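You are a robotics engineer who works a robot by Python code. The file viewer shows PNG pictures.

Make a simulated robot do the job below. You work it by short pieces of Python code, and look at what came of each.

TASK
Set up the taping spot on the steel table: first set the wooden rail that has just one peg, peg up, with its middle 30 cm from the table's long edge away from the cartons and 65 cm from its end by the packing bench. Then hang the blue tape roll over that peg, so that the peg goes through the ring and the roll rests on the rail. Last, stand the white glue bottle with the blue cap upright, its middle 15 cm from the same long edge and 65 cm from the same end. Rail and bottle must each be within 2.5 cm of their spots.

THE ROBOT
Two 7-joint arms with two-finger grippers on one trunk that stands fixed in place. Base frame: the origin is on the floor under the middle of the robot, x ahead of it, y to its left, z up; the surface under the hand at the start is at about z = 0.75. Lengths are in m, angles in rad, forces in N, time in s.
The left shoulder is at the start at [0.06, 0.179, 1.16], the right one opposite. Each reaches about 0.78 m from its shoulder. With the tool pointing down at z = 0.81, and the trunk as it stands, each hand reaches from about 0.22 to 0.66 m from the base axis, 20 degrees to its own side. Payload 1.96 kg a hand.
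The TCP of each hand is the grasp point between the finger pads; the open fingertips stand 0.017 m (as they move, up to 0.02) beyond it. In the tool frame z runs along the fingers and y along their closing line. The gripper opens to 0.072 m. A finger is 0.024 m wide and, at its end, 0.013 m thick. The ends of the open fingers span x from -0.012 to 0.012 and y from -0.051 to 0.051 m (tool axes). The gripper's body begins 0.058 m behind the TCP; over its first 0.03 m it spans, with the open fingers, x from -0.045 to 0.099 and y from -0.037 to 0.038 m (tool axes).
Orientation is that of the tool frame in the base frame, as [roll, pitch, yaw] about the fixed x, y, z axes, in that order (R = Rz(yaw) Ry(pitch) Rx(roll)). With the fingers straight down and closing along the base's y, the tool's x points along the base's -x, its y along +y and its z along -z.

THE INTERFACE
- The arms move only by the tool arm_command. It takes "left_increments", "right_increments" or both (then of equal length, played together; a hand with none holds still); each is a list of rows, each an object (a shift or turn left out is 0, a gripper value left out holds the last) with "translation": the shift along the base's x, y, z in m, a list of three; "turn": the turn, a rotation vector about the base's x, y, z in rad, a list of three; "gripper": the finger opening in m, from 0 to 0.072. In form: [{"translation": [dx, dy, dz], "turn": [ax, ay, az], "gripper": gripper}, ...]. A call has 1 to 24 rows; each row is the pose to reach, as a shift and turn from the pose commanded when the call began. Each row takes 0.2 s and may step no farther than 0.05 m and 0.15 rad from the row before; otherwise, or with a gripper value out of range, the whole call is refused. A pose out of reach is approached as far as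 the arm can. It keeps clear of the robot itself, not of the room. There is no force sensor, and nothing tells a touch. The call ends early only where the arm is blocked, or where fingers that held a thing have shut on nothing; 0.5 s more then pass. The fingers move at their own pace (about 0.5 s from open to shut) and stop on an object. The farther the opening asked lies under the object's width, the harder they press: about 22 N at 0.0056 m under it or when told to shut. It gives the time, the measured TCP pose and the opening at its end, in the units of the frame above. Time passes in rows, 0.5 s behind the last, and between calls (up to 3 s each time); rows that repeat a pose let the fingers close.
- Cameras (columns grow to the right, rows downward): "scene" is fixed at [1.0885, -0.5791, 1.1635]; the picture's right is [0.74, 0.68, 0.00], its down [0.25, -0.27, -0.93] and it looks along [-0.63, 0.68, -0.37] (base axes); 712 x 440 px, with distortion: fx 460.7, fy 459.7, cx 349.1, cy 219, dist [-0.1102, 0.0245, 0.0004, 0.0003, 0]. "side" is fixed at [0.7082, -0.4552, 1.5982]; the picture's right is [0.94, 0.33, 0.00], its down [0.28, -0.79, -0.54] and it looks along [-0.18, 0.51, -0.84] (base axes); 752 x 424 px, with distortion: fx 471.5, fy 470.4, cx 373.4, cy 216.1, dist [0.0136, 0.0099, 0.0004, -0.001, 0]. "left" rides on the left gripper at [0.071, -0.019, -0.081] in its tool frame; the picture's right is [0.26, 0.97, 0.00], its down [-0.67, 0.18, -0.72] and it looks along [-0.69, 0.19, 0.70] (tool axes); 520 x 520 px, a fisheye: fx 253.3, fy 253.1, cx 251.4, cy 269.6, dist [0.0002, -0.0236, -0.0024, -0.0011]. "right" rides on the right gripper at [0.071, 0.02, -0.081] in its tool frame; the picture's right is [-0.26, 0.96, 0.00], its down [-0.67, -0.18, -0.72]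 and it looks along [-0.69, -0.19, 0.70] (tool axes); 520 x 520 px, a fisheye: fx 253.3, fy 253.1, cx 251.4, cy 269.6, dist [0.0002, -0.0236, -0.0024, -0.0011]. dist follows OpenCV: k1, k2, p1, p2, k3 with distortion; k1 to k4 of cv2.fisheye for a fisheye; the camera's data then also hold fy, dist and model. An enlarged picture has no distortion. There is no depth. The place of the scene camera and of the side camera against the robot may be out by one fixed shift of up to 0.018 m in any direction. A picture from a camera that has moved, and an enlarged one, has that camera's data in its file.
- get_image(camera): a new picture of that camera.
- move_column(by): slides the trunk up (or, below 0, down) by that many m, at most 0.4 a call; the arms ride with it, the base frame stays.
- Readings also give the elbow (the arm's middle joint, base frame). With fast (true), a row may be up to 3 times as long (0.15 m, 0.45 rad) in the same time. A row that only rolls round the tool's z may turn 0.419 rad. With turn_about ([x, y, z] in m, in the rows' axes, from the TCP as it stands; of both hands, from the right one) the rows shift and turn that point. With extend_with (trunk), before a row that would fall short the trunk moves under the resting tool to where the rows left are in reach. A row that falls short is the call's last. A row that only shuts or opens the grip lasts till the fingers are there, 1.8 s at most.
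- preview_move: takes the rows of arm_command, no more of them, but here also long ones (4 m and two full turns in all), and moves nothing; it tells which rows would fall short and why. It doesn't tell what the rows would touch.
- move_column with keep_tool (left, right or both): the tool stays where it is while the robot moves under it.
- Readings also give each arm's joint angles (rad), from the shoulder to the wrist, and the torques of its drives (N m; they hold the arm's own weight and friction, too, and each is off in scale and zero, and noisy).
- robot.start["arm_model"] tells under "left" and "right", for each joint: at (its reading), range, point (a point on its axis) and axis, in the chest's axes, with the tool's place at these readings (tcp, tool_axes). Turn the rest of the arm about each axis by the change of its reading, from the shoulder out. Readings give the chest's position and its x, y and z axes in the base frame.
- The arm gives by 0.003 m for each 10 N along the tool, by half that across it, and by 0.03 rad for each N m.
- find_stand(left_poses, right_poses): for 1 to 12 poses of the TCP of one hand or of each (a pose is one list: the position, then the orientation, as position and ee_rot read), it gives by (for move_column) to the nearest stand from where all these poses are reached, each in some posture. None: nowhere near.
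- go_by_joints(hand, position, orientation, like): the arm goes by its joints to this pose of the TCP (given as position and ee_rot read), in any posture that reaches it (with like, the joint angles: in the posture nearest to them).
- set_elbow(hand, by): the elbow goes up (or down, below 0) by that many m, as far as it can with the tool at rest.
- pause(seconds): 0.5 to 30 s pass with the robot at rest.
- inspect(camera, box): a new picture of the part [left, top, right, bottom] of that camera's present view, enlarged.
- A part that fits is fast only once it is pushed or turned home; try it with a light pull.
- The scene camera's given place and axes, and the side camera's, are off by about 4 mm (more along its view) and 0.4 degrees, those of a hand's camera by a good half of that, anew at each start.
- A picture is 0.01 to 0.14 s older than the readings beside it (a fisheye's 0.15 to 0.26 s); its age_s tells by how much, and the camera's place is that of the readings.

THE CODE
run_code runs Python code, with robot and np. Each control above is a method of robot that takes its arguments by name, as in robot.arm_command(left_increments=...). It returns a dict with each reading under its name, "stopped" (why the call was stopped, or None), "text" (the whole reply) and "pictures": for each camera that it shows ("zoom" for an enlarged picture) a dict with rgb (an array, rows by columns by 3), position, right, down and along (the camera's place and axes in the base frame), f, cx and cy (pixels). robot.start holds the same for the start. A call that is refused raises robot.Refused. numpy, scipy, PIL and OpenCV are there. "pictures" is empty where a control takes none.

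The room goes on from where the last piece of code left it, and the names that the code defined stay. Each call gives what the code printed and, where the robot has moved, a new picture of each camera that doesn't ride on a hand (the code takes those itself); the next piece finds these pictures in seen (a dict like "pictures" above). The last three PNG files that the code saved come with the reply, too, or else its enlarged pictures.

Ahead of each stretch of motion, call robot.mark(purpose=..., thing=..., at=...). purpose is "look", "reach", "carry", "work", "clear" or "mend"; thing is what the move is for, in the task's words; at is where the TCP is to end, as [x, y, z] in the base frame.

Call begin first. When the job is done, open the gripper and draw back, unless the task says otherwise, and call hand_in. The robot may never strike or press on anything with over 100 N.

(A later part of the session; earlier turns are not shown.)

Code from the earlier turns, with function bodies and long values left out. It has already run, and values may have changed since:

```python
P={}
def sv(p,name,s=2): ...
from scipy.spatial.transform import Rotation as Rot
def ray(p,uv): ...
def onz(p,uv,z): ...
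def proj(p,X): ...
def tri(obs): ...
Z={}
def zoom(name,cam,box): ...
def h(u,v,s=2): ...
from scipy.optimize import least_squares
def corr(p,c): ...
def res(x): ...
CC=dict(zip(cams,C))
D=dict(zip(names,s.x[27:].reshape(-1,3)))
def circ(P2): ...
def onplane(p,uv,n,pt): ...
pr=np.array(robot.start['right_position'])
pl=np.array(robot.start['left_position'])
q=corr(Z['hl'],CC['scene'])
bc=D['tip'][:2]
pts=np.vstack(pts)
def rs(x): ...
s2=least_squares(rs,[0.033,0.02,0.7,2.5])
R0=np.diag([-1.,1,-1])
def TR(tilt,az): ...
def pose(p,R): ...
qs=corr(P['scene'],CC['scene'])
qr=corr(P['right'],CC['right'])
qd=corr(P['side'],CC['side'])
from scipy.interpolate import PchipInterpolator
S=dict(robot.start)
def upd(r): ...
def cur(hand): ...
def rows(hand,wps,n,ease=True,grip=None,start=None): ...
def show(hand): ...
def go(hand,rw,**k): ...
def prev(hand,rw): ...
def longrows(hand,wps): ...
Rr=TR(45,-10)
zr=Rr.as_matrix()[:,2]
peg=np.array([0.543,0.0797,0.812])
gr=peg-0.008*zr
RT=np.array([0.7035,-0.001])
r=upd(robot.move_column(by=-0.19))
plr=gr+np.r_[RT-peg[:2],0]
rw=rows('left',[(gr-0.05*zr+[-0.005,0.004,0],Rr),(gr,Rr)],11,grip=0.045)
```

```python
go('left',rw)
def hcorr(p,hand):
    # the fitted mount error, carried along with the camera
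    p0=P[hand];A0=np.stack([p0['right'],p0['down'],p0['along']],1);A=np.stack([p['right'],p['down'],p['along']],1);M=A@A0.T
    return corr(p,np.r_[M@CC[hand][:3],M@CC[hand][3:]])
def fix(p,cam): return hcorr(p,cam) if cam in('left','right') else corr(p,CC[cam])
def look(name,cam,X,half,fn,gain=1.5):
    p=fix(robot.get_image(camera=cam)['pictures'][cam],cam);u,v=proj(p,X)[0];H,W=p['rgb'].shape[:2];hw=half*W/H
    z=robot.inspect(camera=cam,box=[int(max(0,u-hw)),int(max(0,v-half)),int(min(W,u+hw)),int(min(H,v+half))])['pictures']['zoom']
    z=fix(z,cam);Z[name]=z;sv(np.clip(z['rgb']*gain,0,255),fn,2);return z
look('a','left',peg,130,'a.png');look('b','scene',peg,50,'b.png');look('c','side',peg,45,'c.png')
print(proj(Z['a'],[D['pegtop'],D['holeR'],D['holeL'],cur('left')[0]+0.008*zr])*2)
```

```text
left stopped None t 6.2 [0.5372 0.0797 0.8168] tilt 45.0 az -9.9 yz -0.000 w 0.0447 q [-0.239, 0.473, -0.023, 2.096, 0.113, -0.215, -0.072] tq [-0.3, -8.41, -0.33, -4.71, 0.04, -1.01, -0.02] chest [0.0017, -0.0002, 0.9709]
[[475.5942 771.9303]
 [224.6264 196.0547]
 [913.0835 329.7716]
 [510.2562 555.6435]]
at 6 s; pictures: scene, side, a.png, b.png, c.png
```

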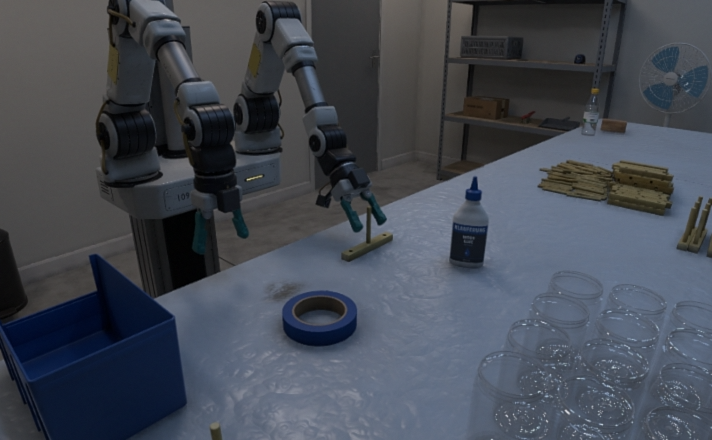

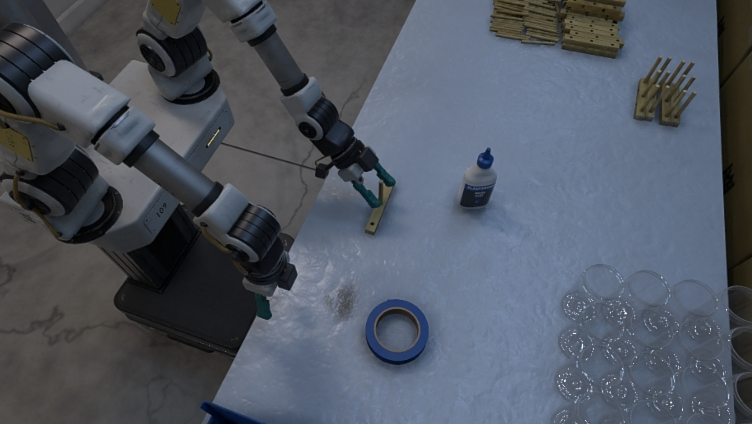

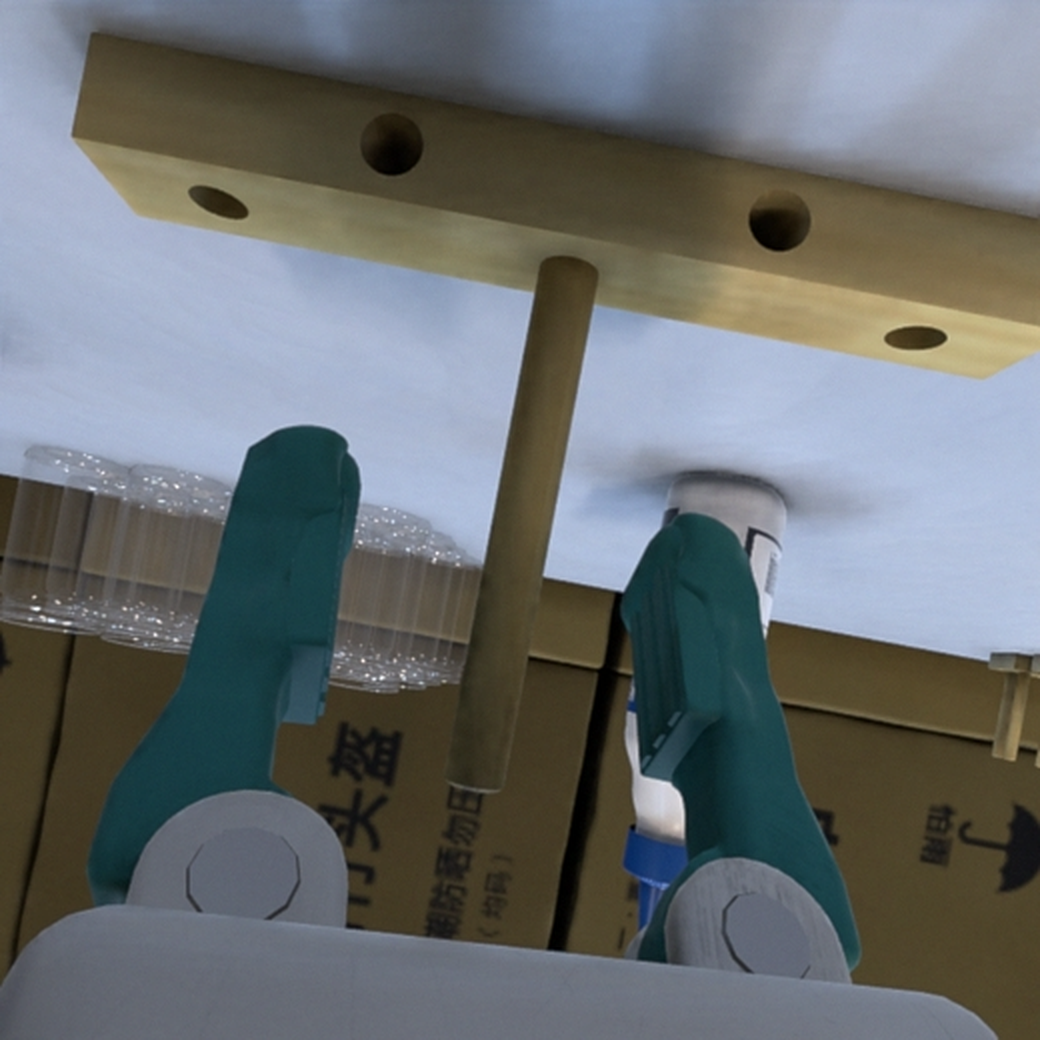

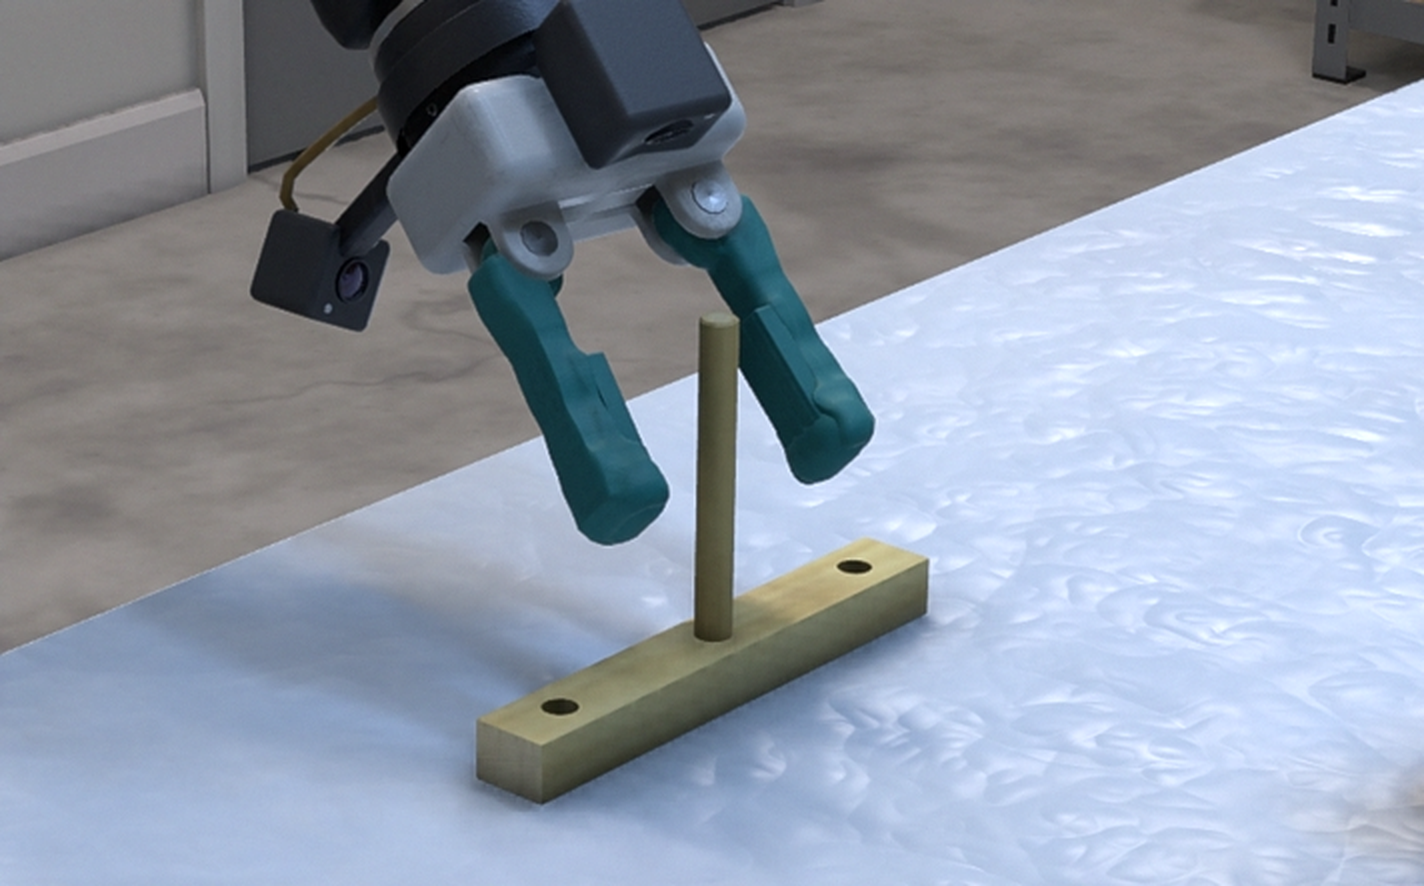

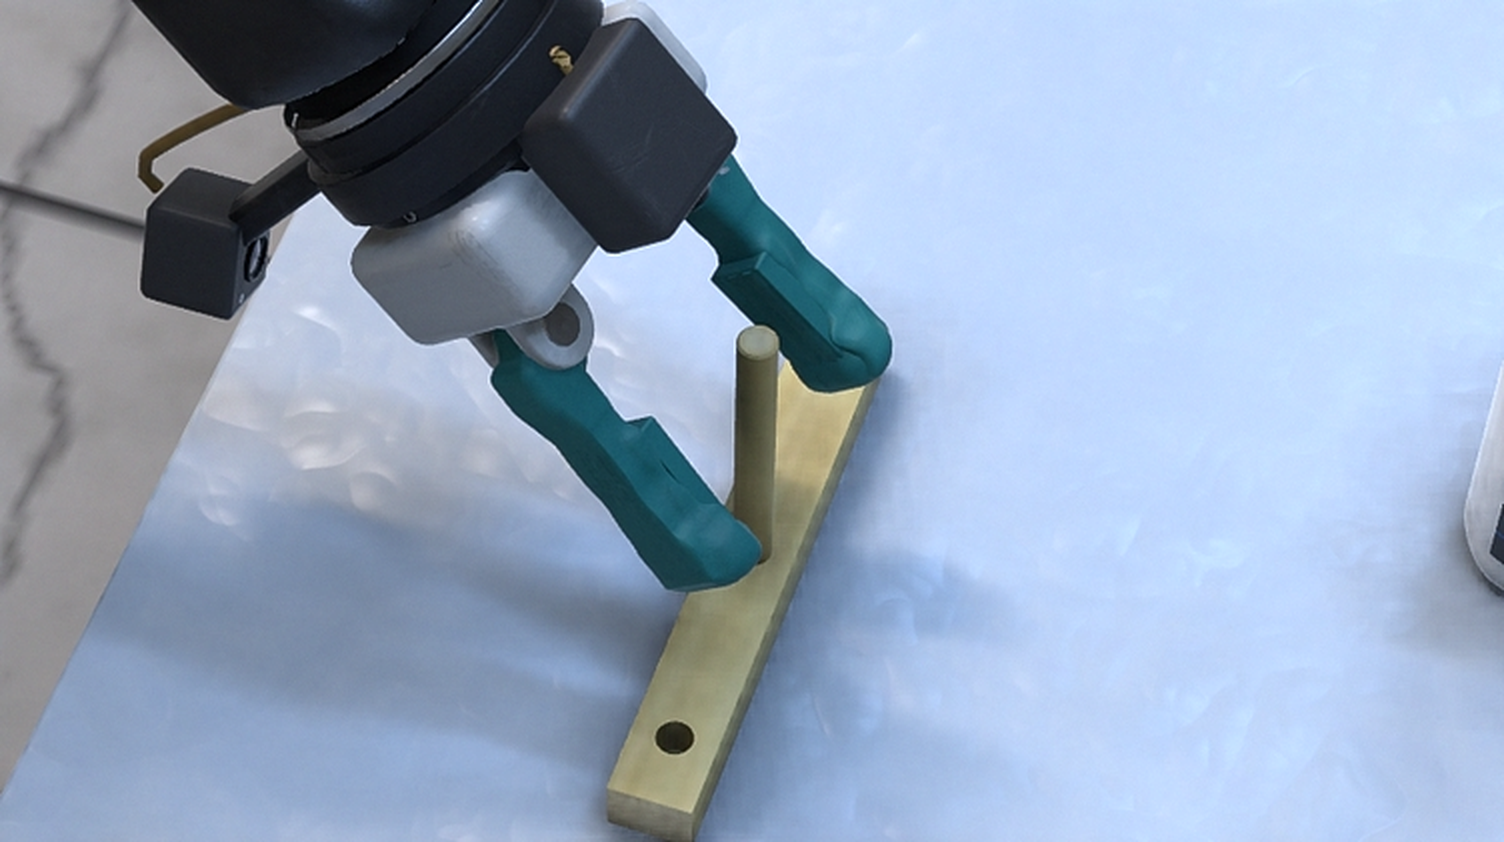

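```python
go('left',[{'gripper':0.0}])
look('a','left',peg,130,'a.png');look('b','scene',peg,50,'b.png');
```

```text
left stopped None t 7.1 [0.5377 0.0798 0.8164] tilt 44.8 az -10.0 yz -0.000 w 0.0085 q [-0.237, 0.471, -0.023, 2.096, 0.112, -0.211, -0.072] tq [0.08, -8.41, -0.44, -5.05, 0.03, -1.11, 0.0] chest [0.0017, -0.0002, 0.9709]
at 7 s; pictures: scene, side, a.png, b.png
```

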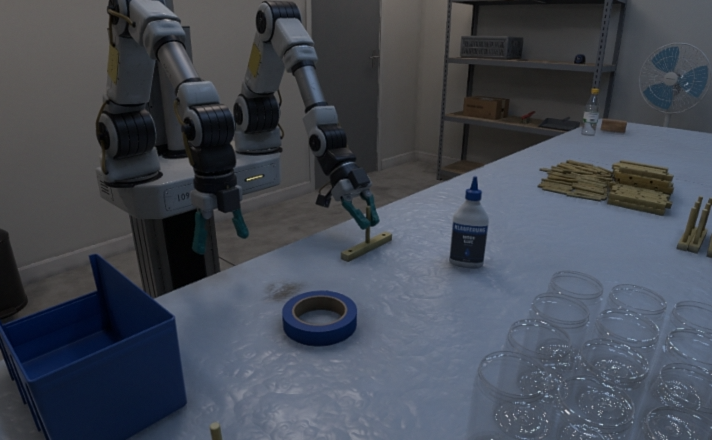

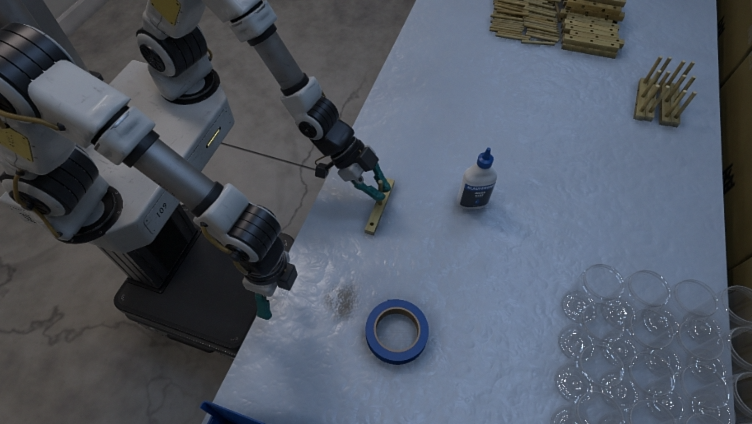

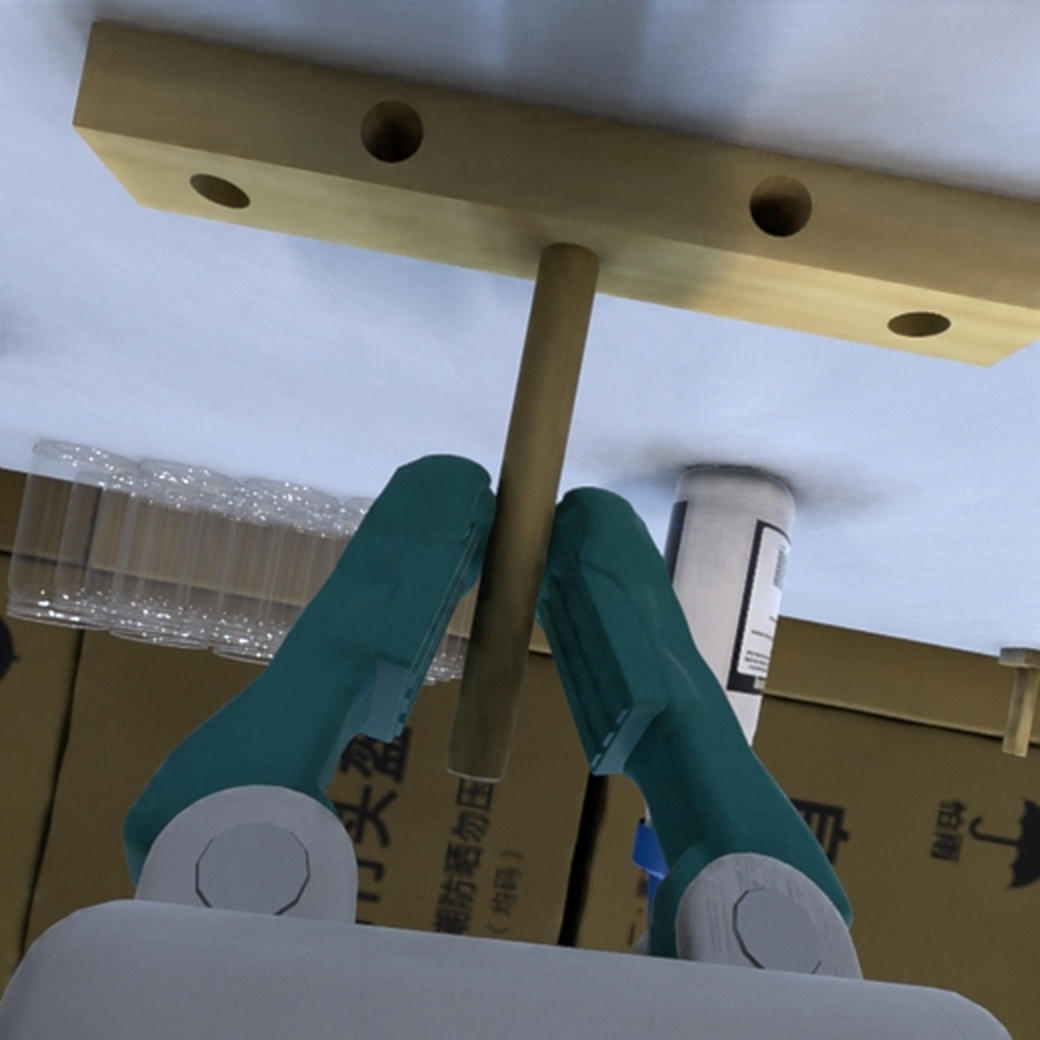

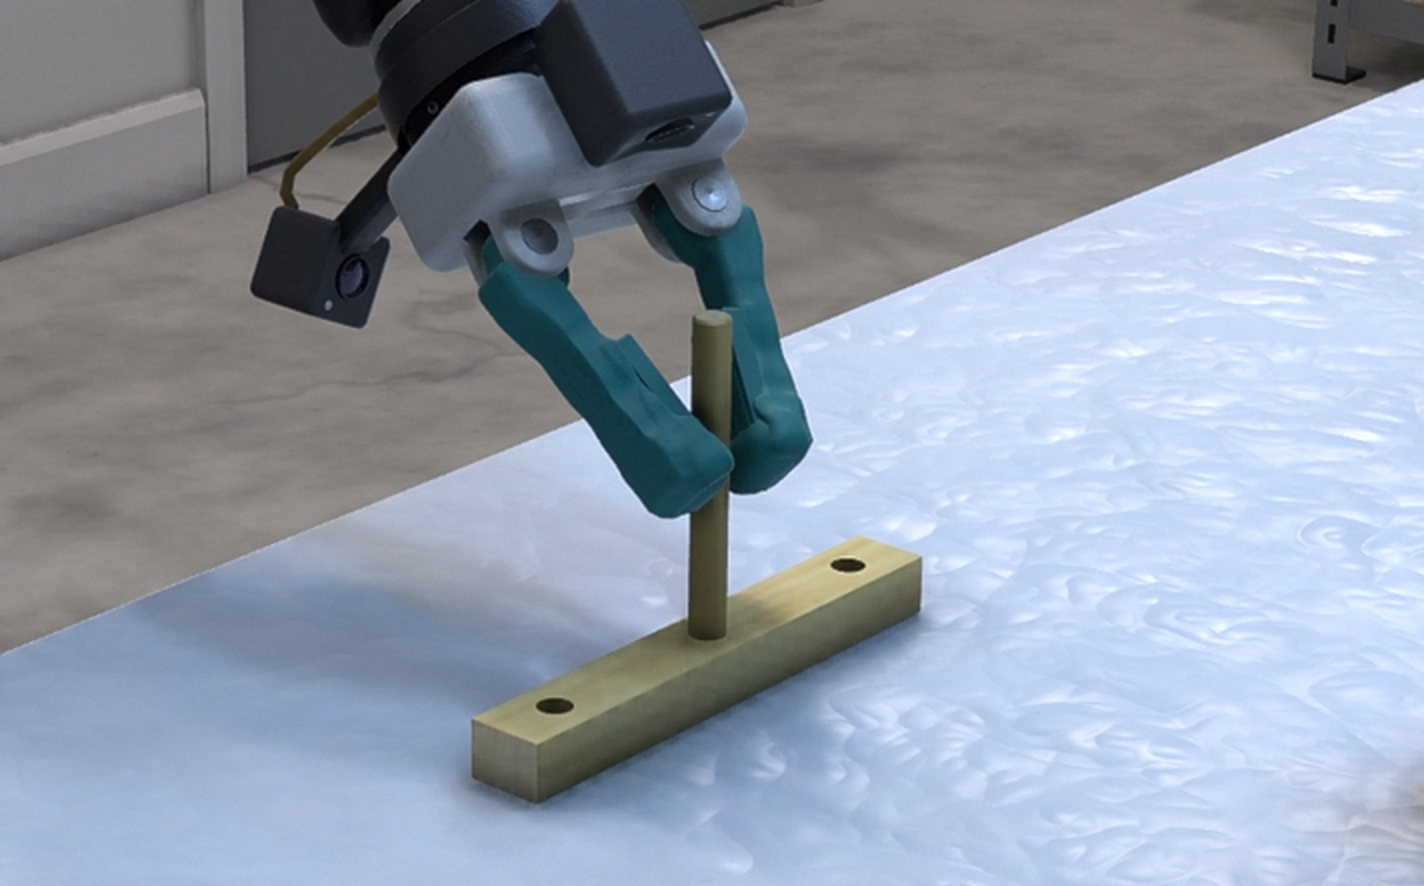

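```python
plr=gr+np.r_[RT-peg[:2],0]+[0.001,0.001,0]
robot.mark(purpose='carry',thing='wooden rail with one peg',at=plr.tolist())
d=plr-gr
rw=rows('left',[(gr+0.03*d+[0,0,0.018],Rr),(gr+0.3*d+[0,0,0.035],Rr),(gr+0.7*d+[0,0,0.035],Rr),(gr+0.98*d+[0,0,0.018],Rr),(plr+[0,0,0.002],Rr)],12,start=(gr,Rr))
rw.append({'translation':d.tolist()})
go('left',rw)
pt=np.r_[RT,0.8]
look('a','left',pt,130,'a.png');look('b','scene',pt,55,'b.png');look('c','side',pt,55,'c.png');
```

```text
left stopped None t 10.1 [ 0.6993 -0.0009  0.8162] tilt 45.4 az -10.1 yz -0.000 w 0.0085 q [-0.435, 1.011, -0.239, 1.136, 0.216, 0.229, 0.023] tq [0.35, -12.15, -2.48, -6.98, 0.04, -1.11, 0.02] chest [0.0023, 0.0001, 0.9724]
at 10 s; pictures: scene, side, a.png, b.png, c.png
```

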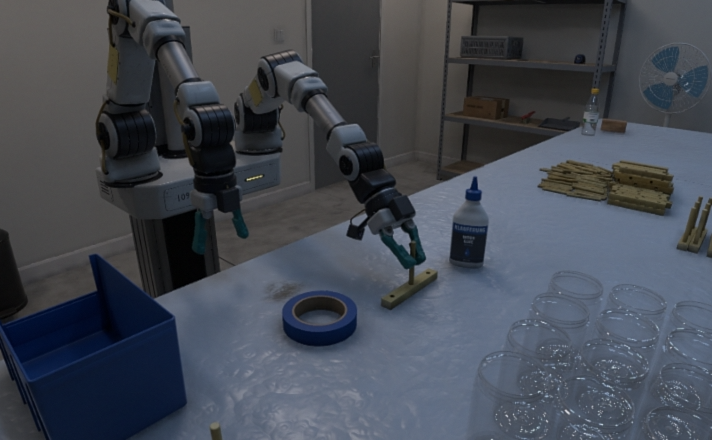

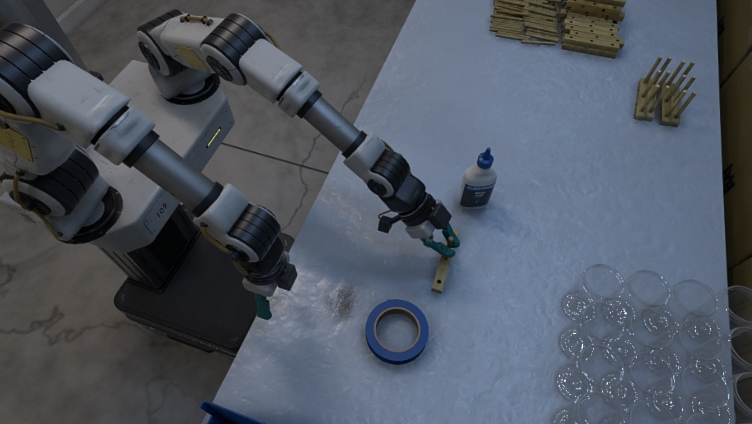

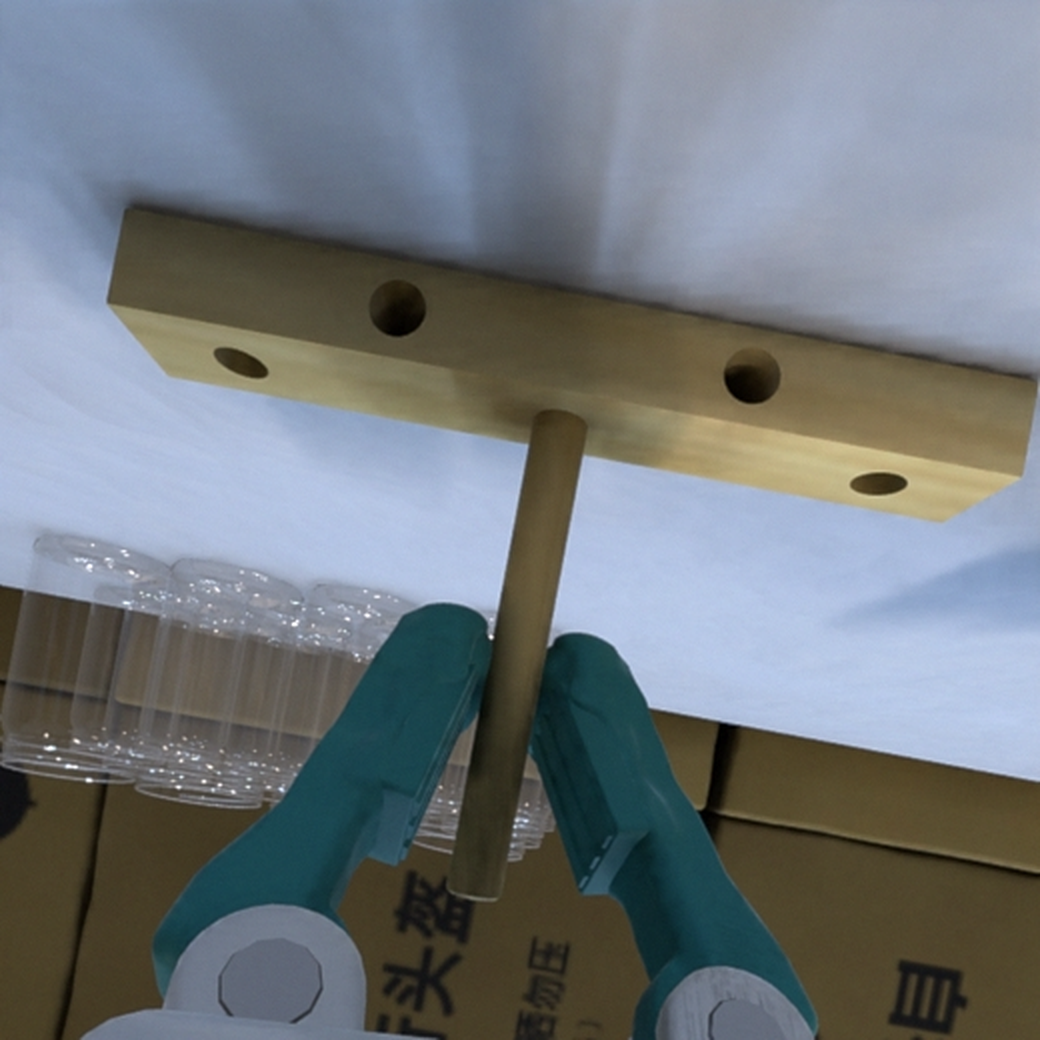

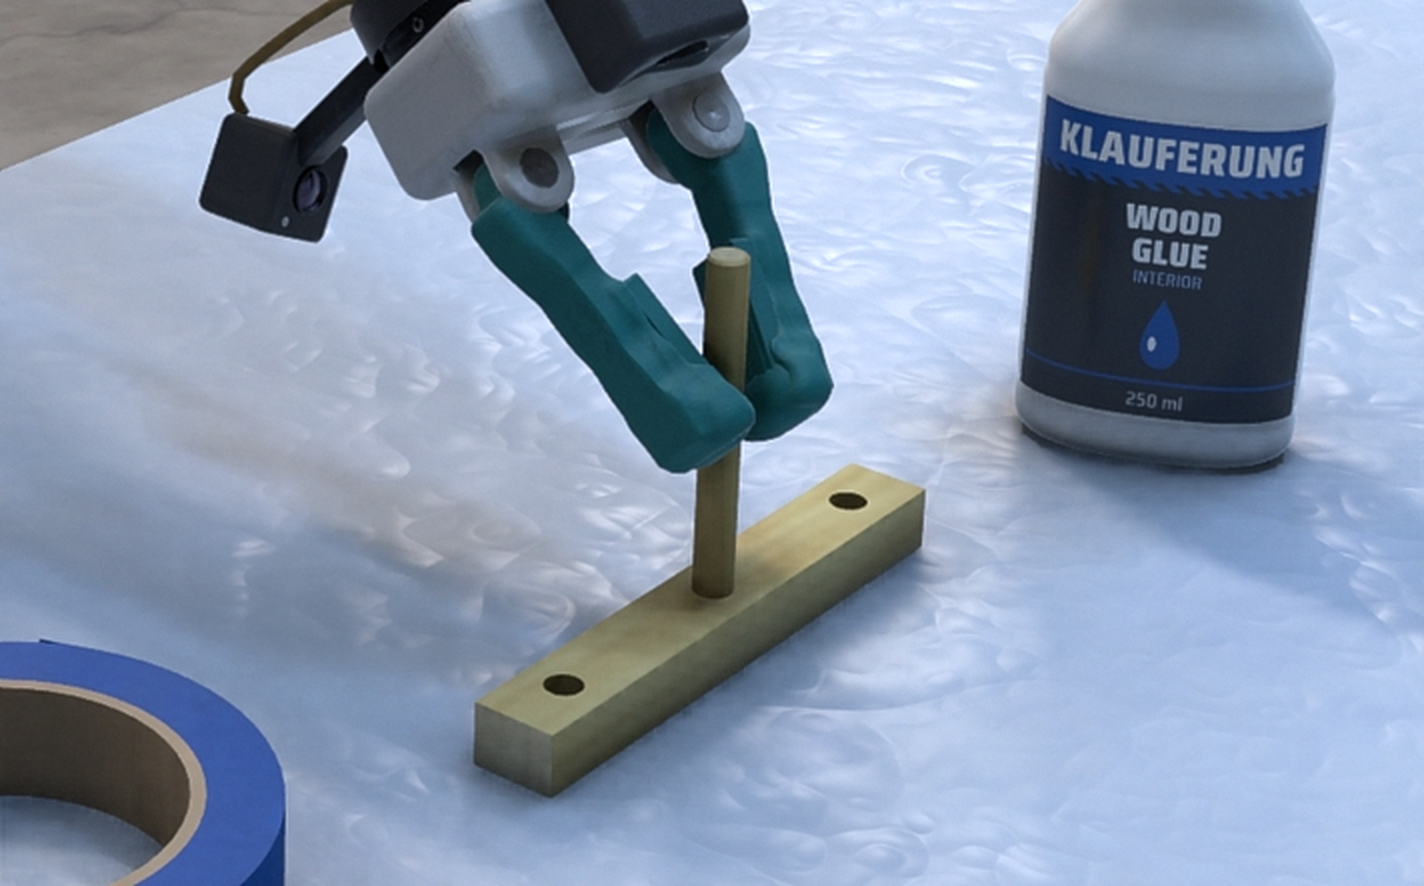

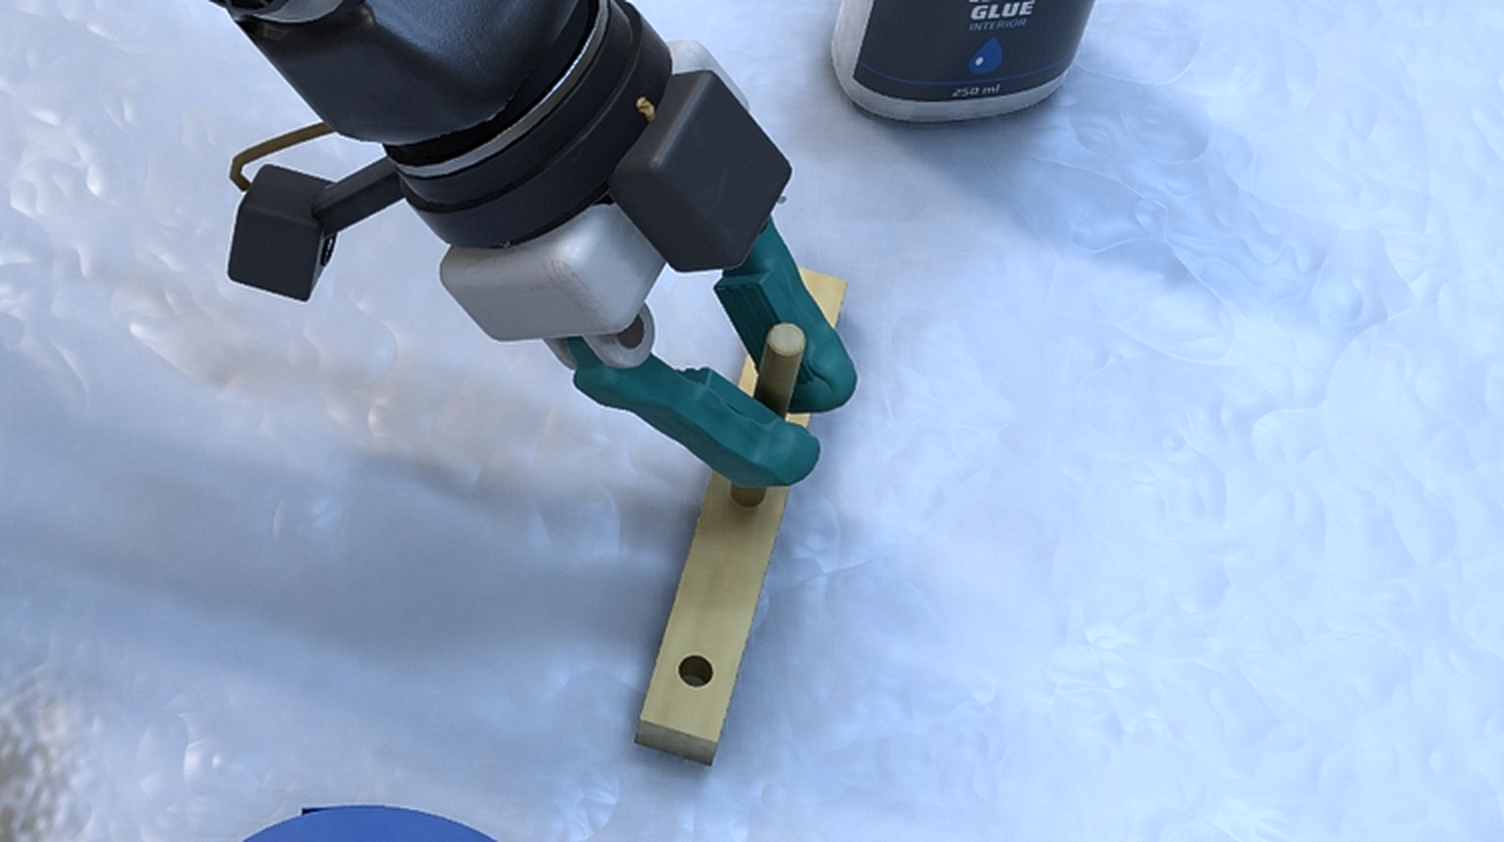

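```python
M={}
for k,a,b in [('pegtop',(729,256),(785,340)),('holeR',(563,684),(695,670)),('bFR',(552,797),(711,766)),('tFL',(925,489),(848,280))]:
    M[k],e=tri([(Z['b'],h(*a)),(Z['c'],h(*b))]);print(k,M[k],np.round(e,4))
assert abs(M['bFR'][2]-0.751)<0.002 and np.linalg.norm(M['pegtop'][:2]-RT)<0.006
wait=np.array([0.62,0.14,0.855]);Rw=TR(54,8)
robot.mark(purpose='clear',thing='wooden rail with one peg',at=wait.tolist())
go('left',[{'gripper':0.045}])
rw=rows('left',[(plr+[-0.04,0.007,0.025],Rr),([0.628,0.055,0.857],TR(48,-4)),(wait,Rw)],9,start=(plr,Rr),grip=lambda i:0.072 if i>=3 else None)
go('left',rw)
look('b','scene',pt,55,'b.png');look('c','side',pt,55,'c.png');
```

```text
pegtop [ 0.7043 -0.0008  0.8439] [0.0004 0.0004]
holeR [ 0.7055 -0.0535  0.766 ] [0.0001 0.0001]
bFR [ 0.7161 -0.0703  0.7516] [0.0003 0.0003]
tFL [0.7145 0.0695 0.766 ] [0.0002 0.0002]
left stopped None t 10.9 [ 0.699  -0.0013  0.8161] tilt 45.3 az -10.1 yz -0.000 w 0.0448 q [-0.436, 1.011, -0.241, 1.136, 0.216, 0.23, 0.024] tq [0.68, -12.39, -1.77, -6.49, 0.08, -1.13, -0.03] chest [0.0022, 0.0001, 0.9724]
left stopped None t 13.2 [0.6198 0.1381 0.8545] tilt 54.3 az 7.8 yz -0.001 w 0.0714 q [-0.56, 0.646, -0.496, 1.833, 0.302, -0.182, 0.106] tq [-0.07, -8.52, -3.44, -5.91, 0.13, -1.14, -0.09] chest [0.0019, 0.0003, 0.9724]
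at 13 s; pictures: scene, side, b.png, c.png
```

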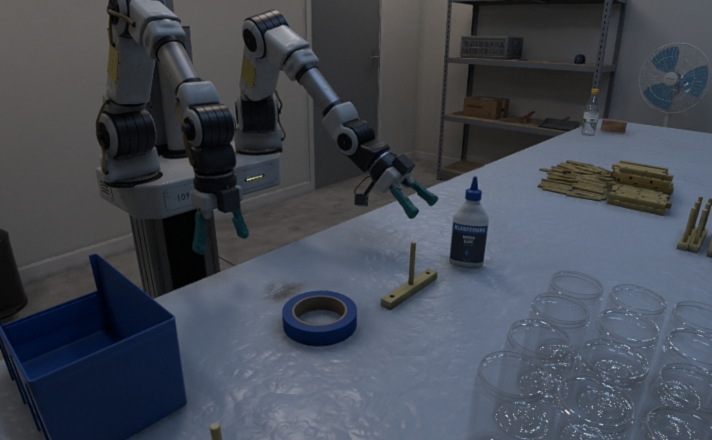

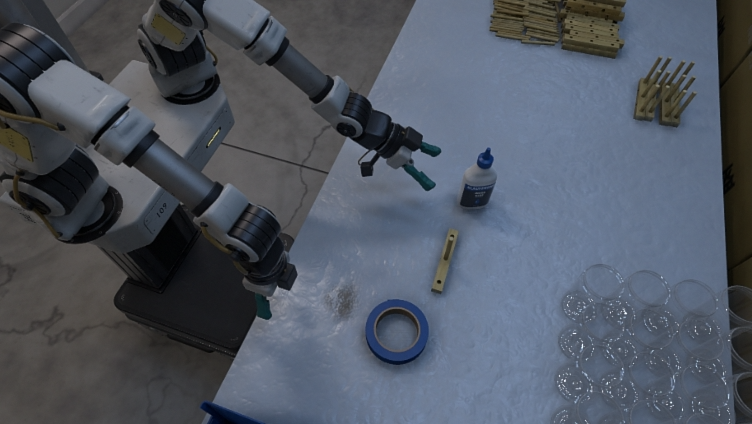

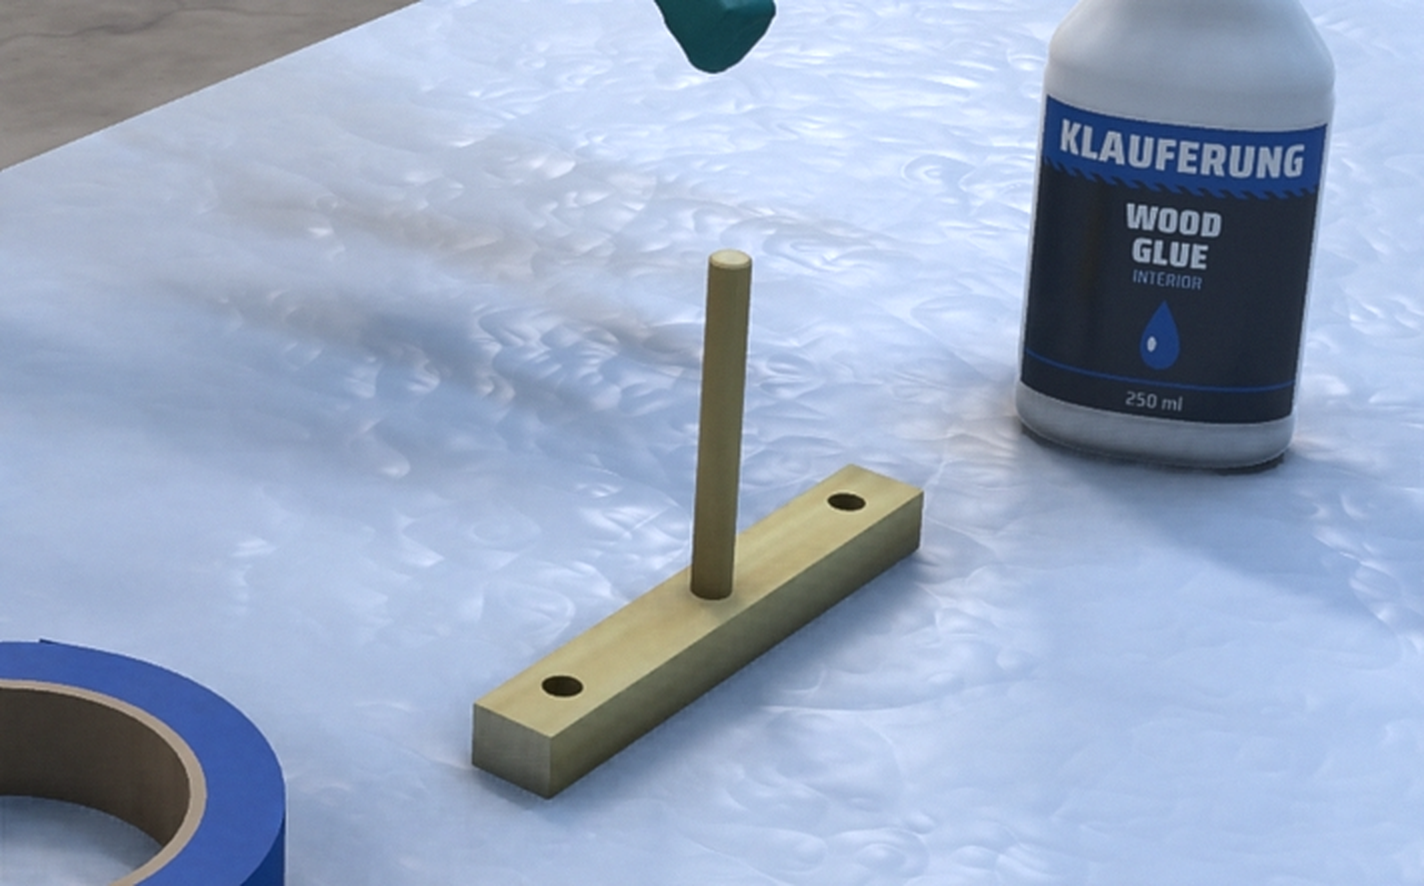

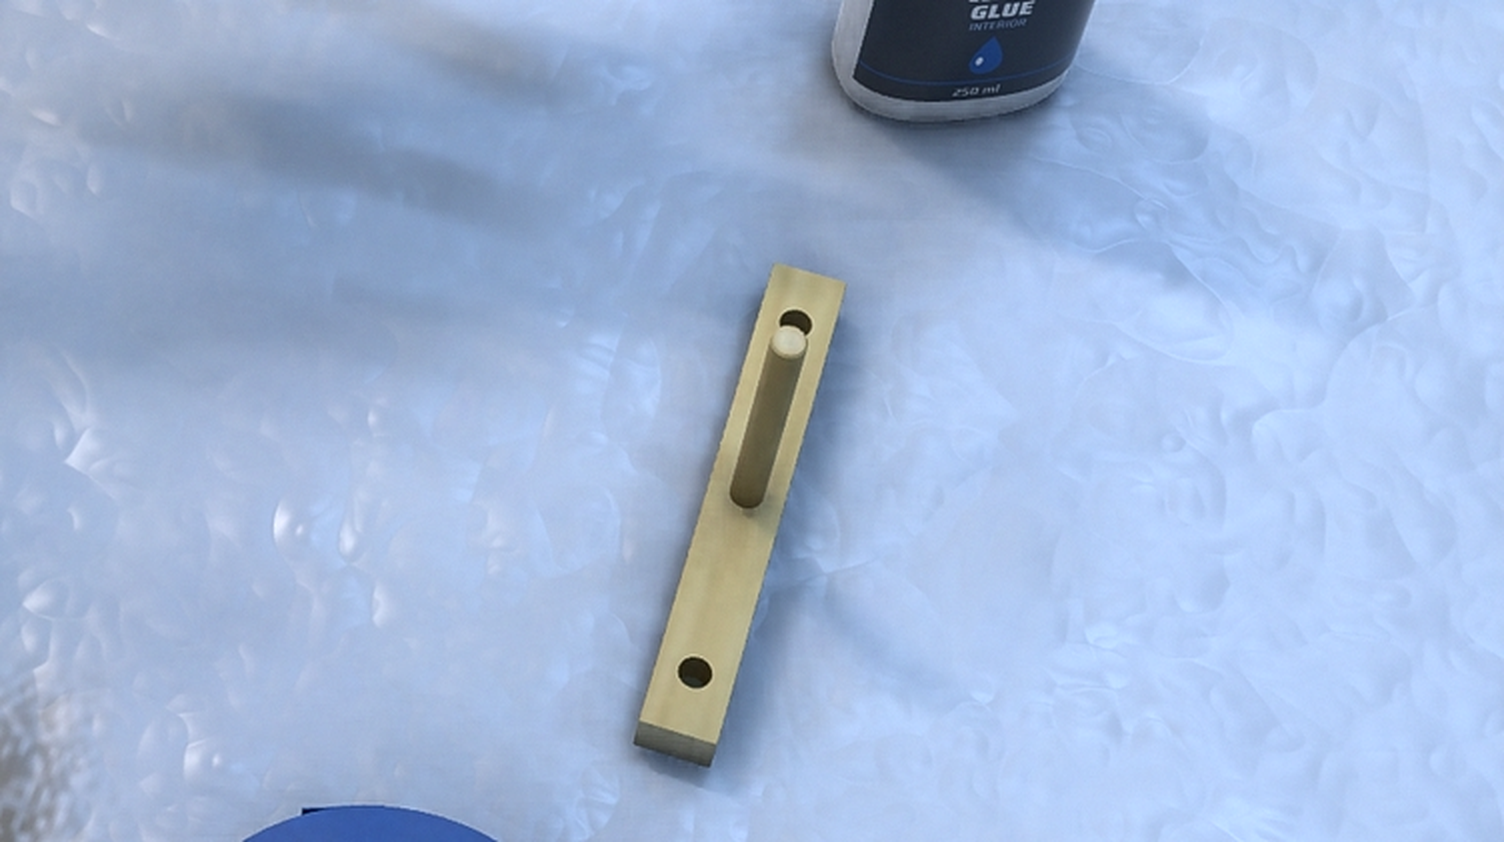

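```python
for k,a,b in [('pegtop',(730,258),(788,341)),('holeR',(562,686),(694,671)),('holeL',(846,501),(795,324))]:
    M[k],e=tri([(Z['b'],h(*a)),(Z['c'],h(*b))]);print(k,M[k],np.round(e,4))
RC=(M['holeR']+M['holeL'])[:2]/2;print(RC)
TC=np.array([0.6594,-0.1716])
def tapegrasp(t,az):
    R=TR(t,az);A=R.as_matrix();f=np.array([np.cos(np.radians(az)),np.sin(np.radians(az))])
    return np.r_[TC-0.0465*A[:2,1]-0.012*np.sin(np.radians(t))*f,0.7765],R
for t in [28,31,34,37]:
    g,R=tapegrasp(t,0);p=g+np.r_[RC-TC,0.015]
    print(t,g,p);prev('right',longrows('right',[(g+[0,0,0.05],R),(g,R),(g+[0,0,0.11],R),(p+[0,0,0.1],R),(p,R)]))
```

```text
pegtop [ 0.7049 -0.0009  0.8437] [0.0002 0.0002]
holeR [ 0.7054 -0.0536  0.7655] [0.0001 0.0001]
holeL [0.7047 0.0518 0.7663] [0.0001 0.0001]
[ 0.705  -0.0009]
28 [ 0.6538 -0.2181  0.7765] [ 0.6994 -0.0474  0.7915]
every row is in reach
31 [ 0.6532 -0.2181  0.7765] [ 0.6989 -0.0474  0.7915]
every row is in reach
34 [ 0.6527 -0.2181  0.7765] [ 0.6983 -0.0474  0.7915]
every row is in reach
37 [ 0.6522 -0.2181  0.7765] [ 0.6978 -0.0474  0.7915]
every row is in reach
at 13 s; pictures: scene, side
```

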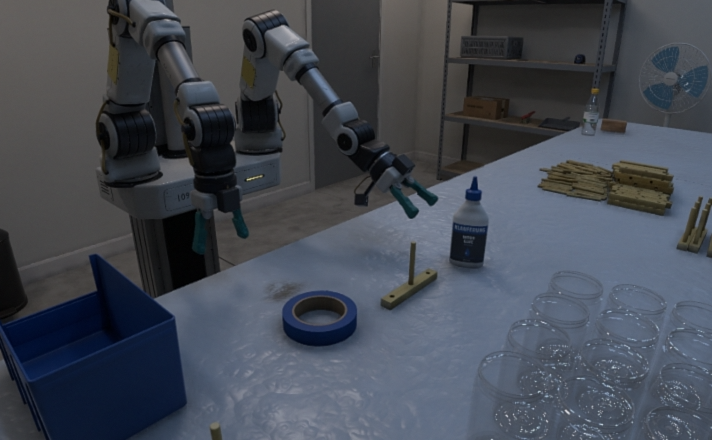

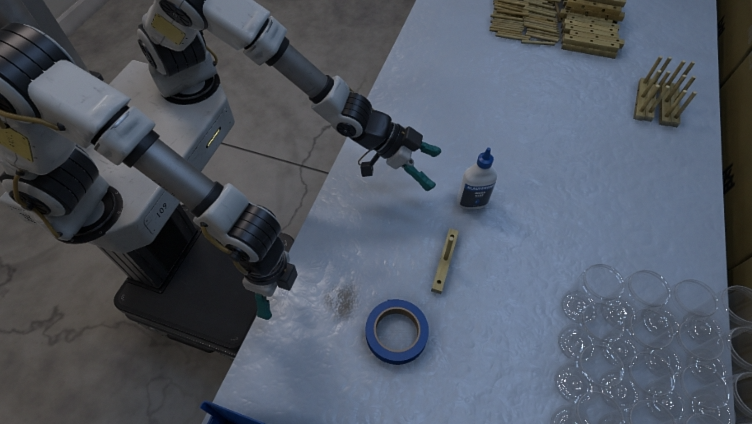

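```python
gt,Rt=tapegrasp(30,0)
robot.mark(purpose='reach',thing='blue tape roll',at=gt.tolist())
rw=rows('right',[(gt+[-0.07,0.003,0.062],TR(25,0)),(gt+[-0.008,0,0.032],Rt),(gt,Rt)],12,grip=0.05)
go('right',rw)
pt2=np.r_[TC+[0,-0.03],0.77]
look('a','right',pt2,140,'a.png');look('b','scene',pt2,50,'b.png');look('c','side',pt2,55,'c.png');
```

```text
right stopped None t 16.0 [ 0.6531 -0.2174  0.794 ] tilt 31.2 az -0.1 yz 0.022 w 0.0499 q [0.082, 0.88, -0.005, 1.347, 0.182, 0.382, -0.229] tq [-1.27, 3.44, 0.24, 4.48, -0.76, 2.13, -0.52] chest [-0.0016, 0.0001, 0.971]
at 16 s; pictures: scene, side, a.png, b.png, c.png
```

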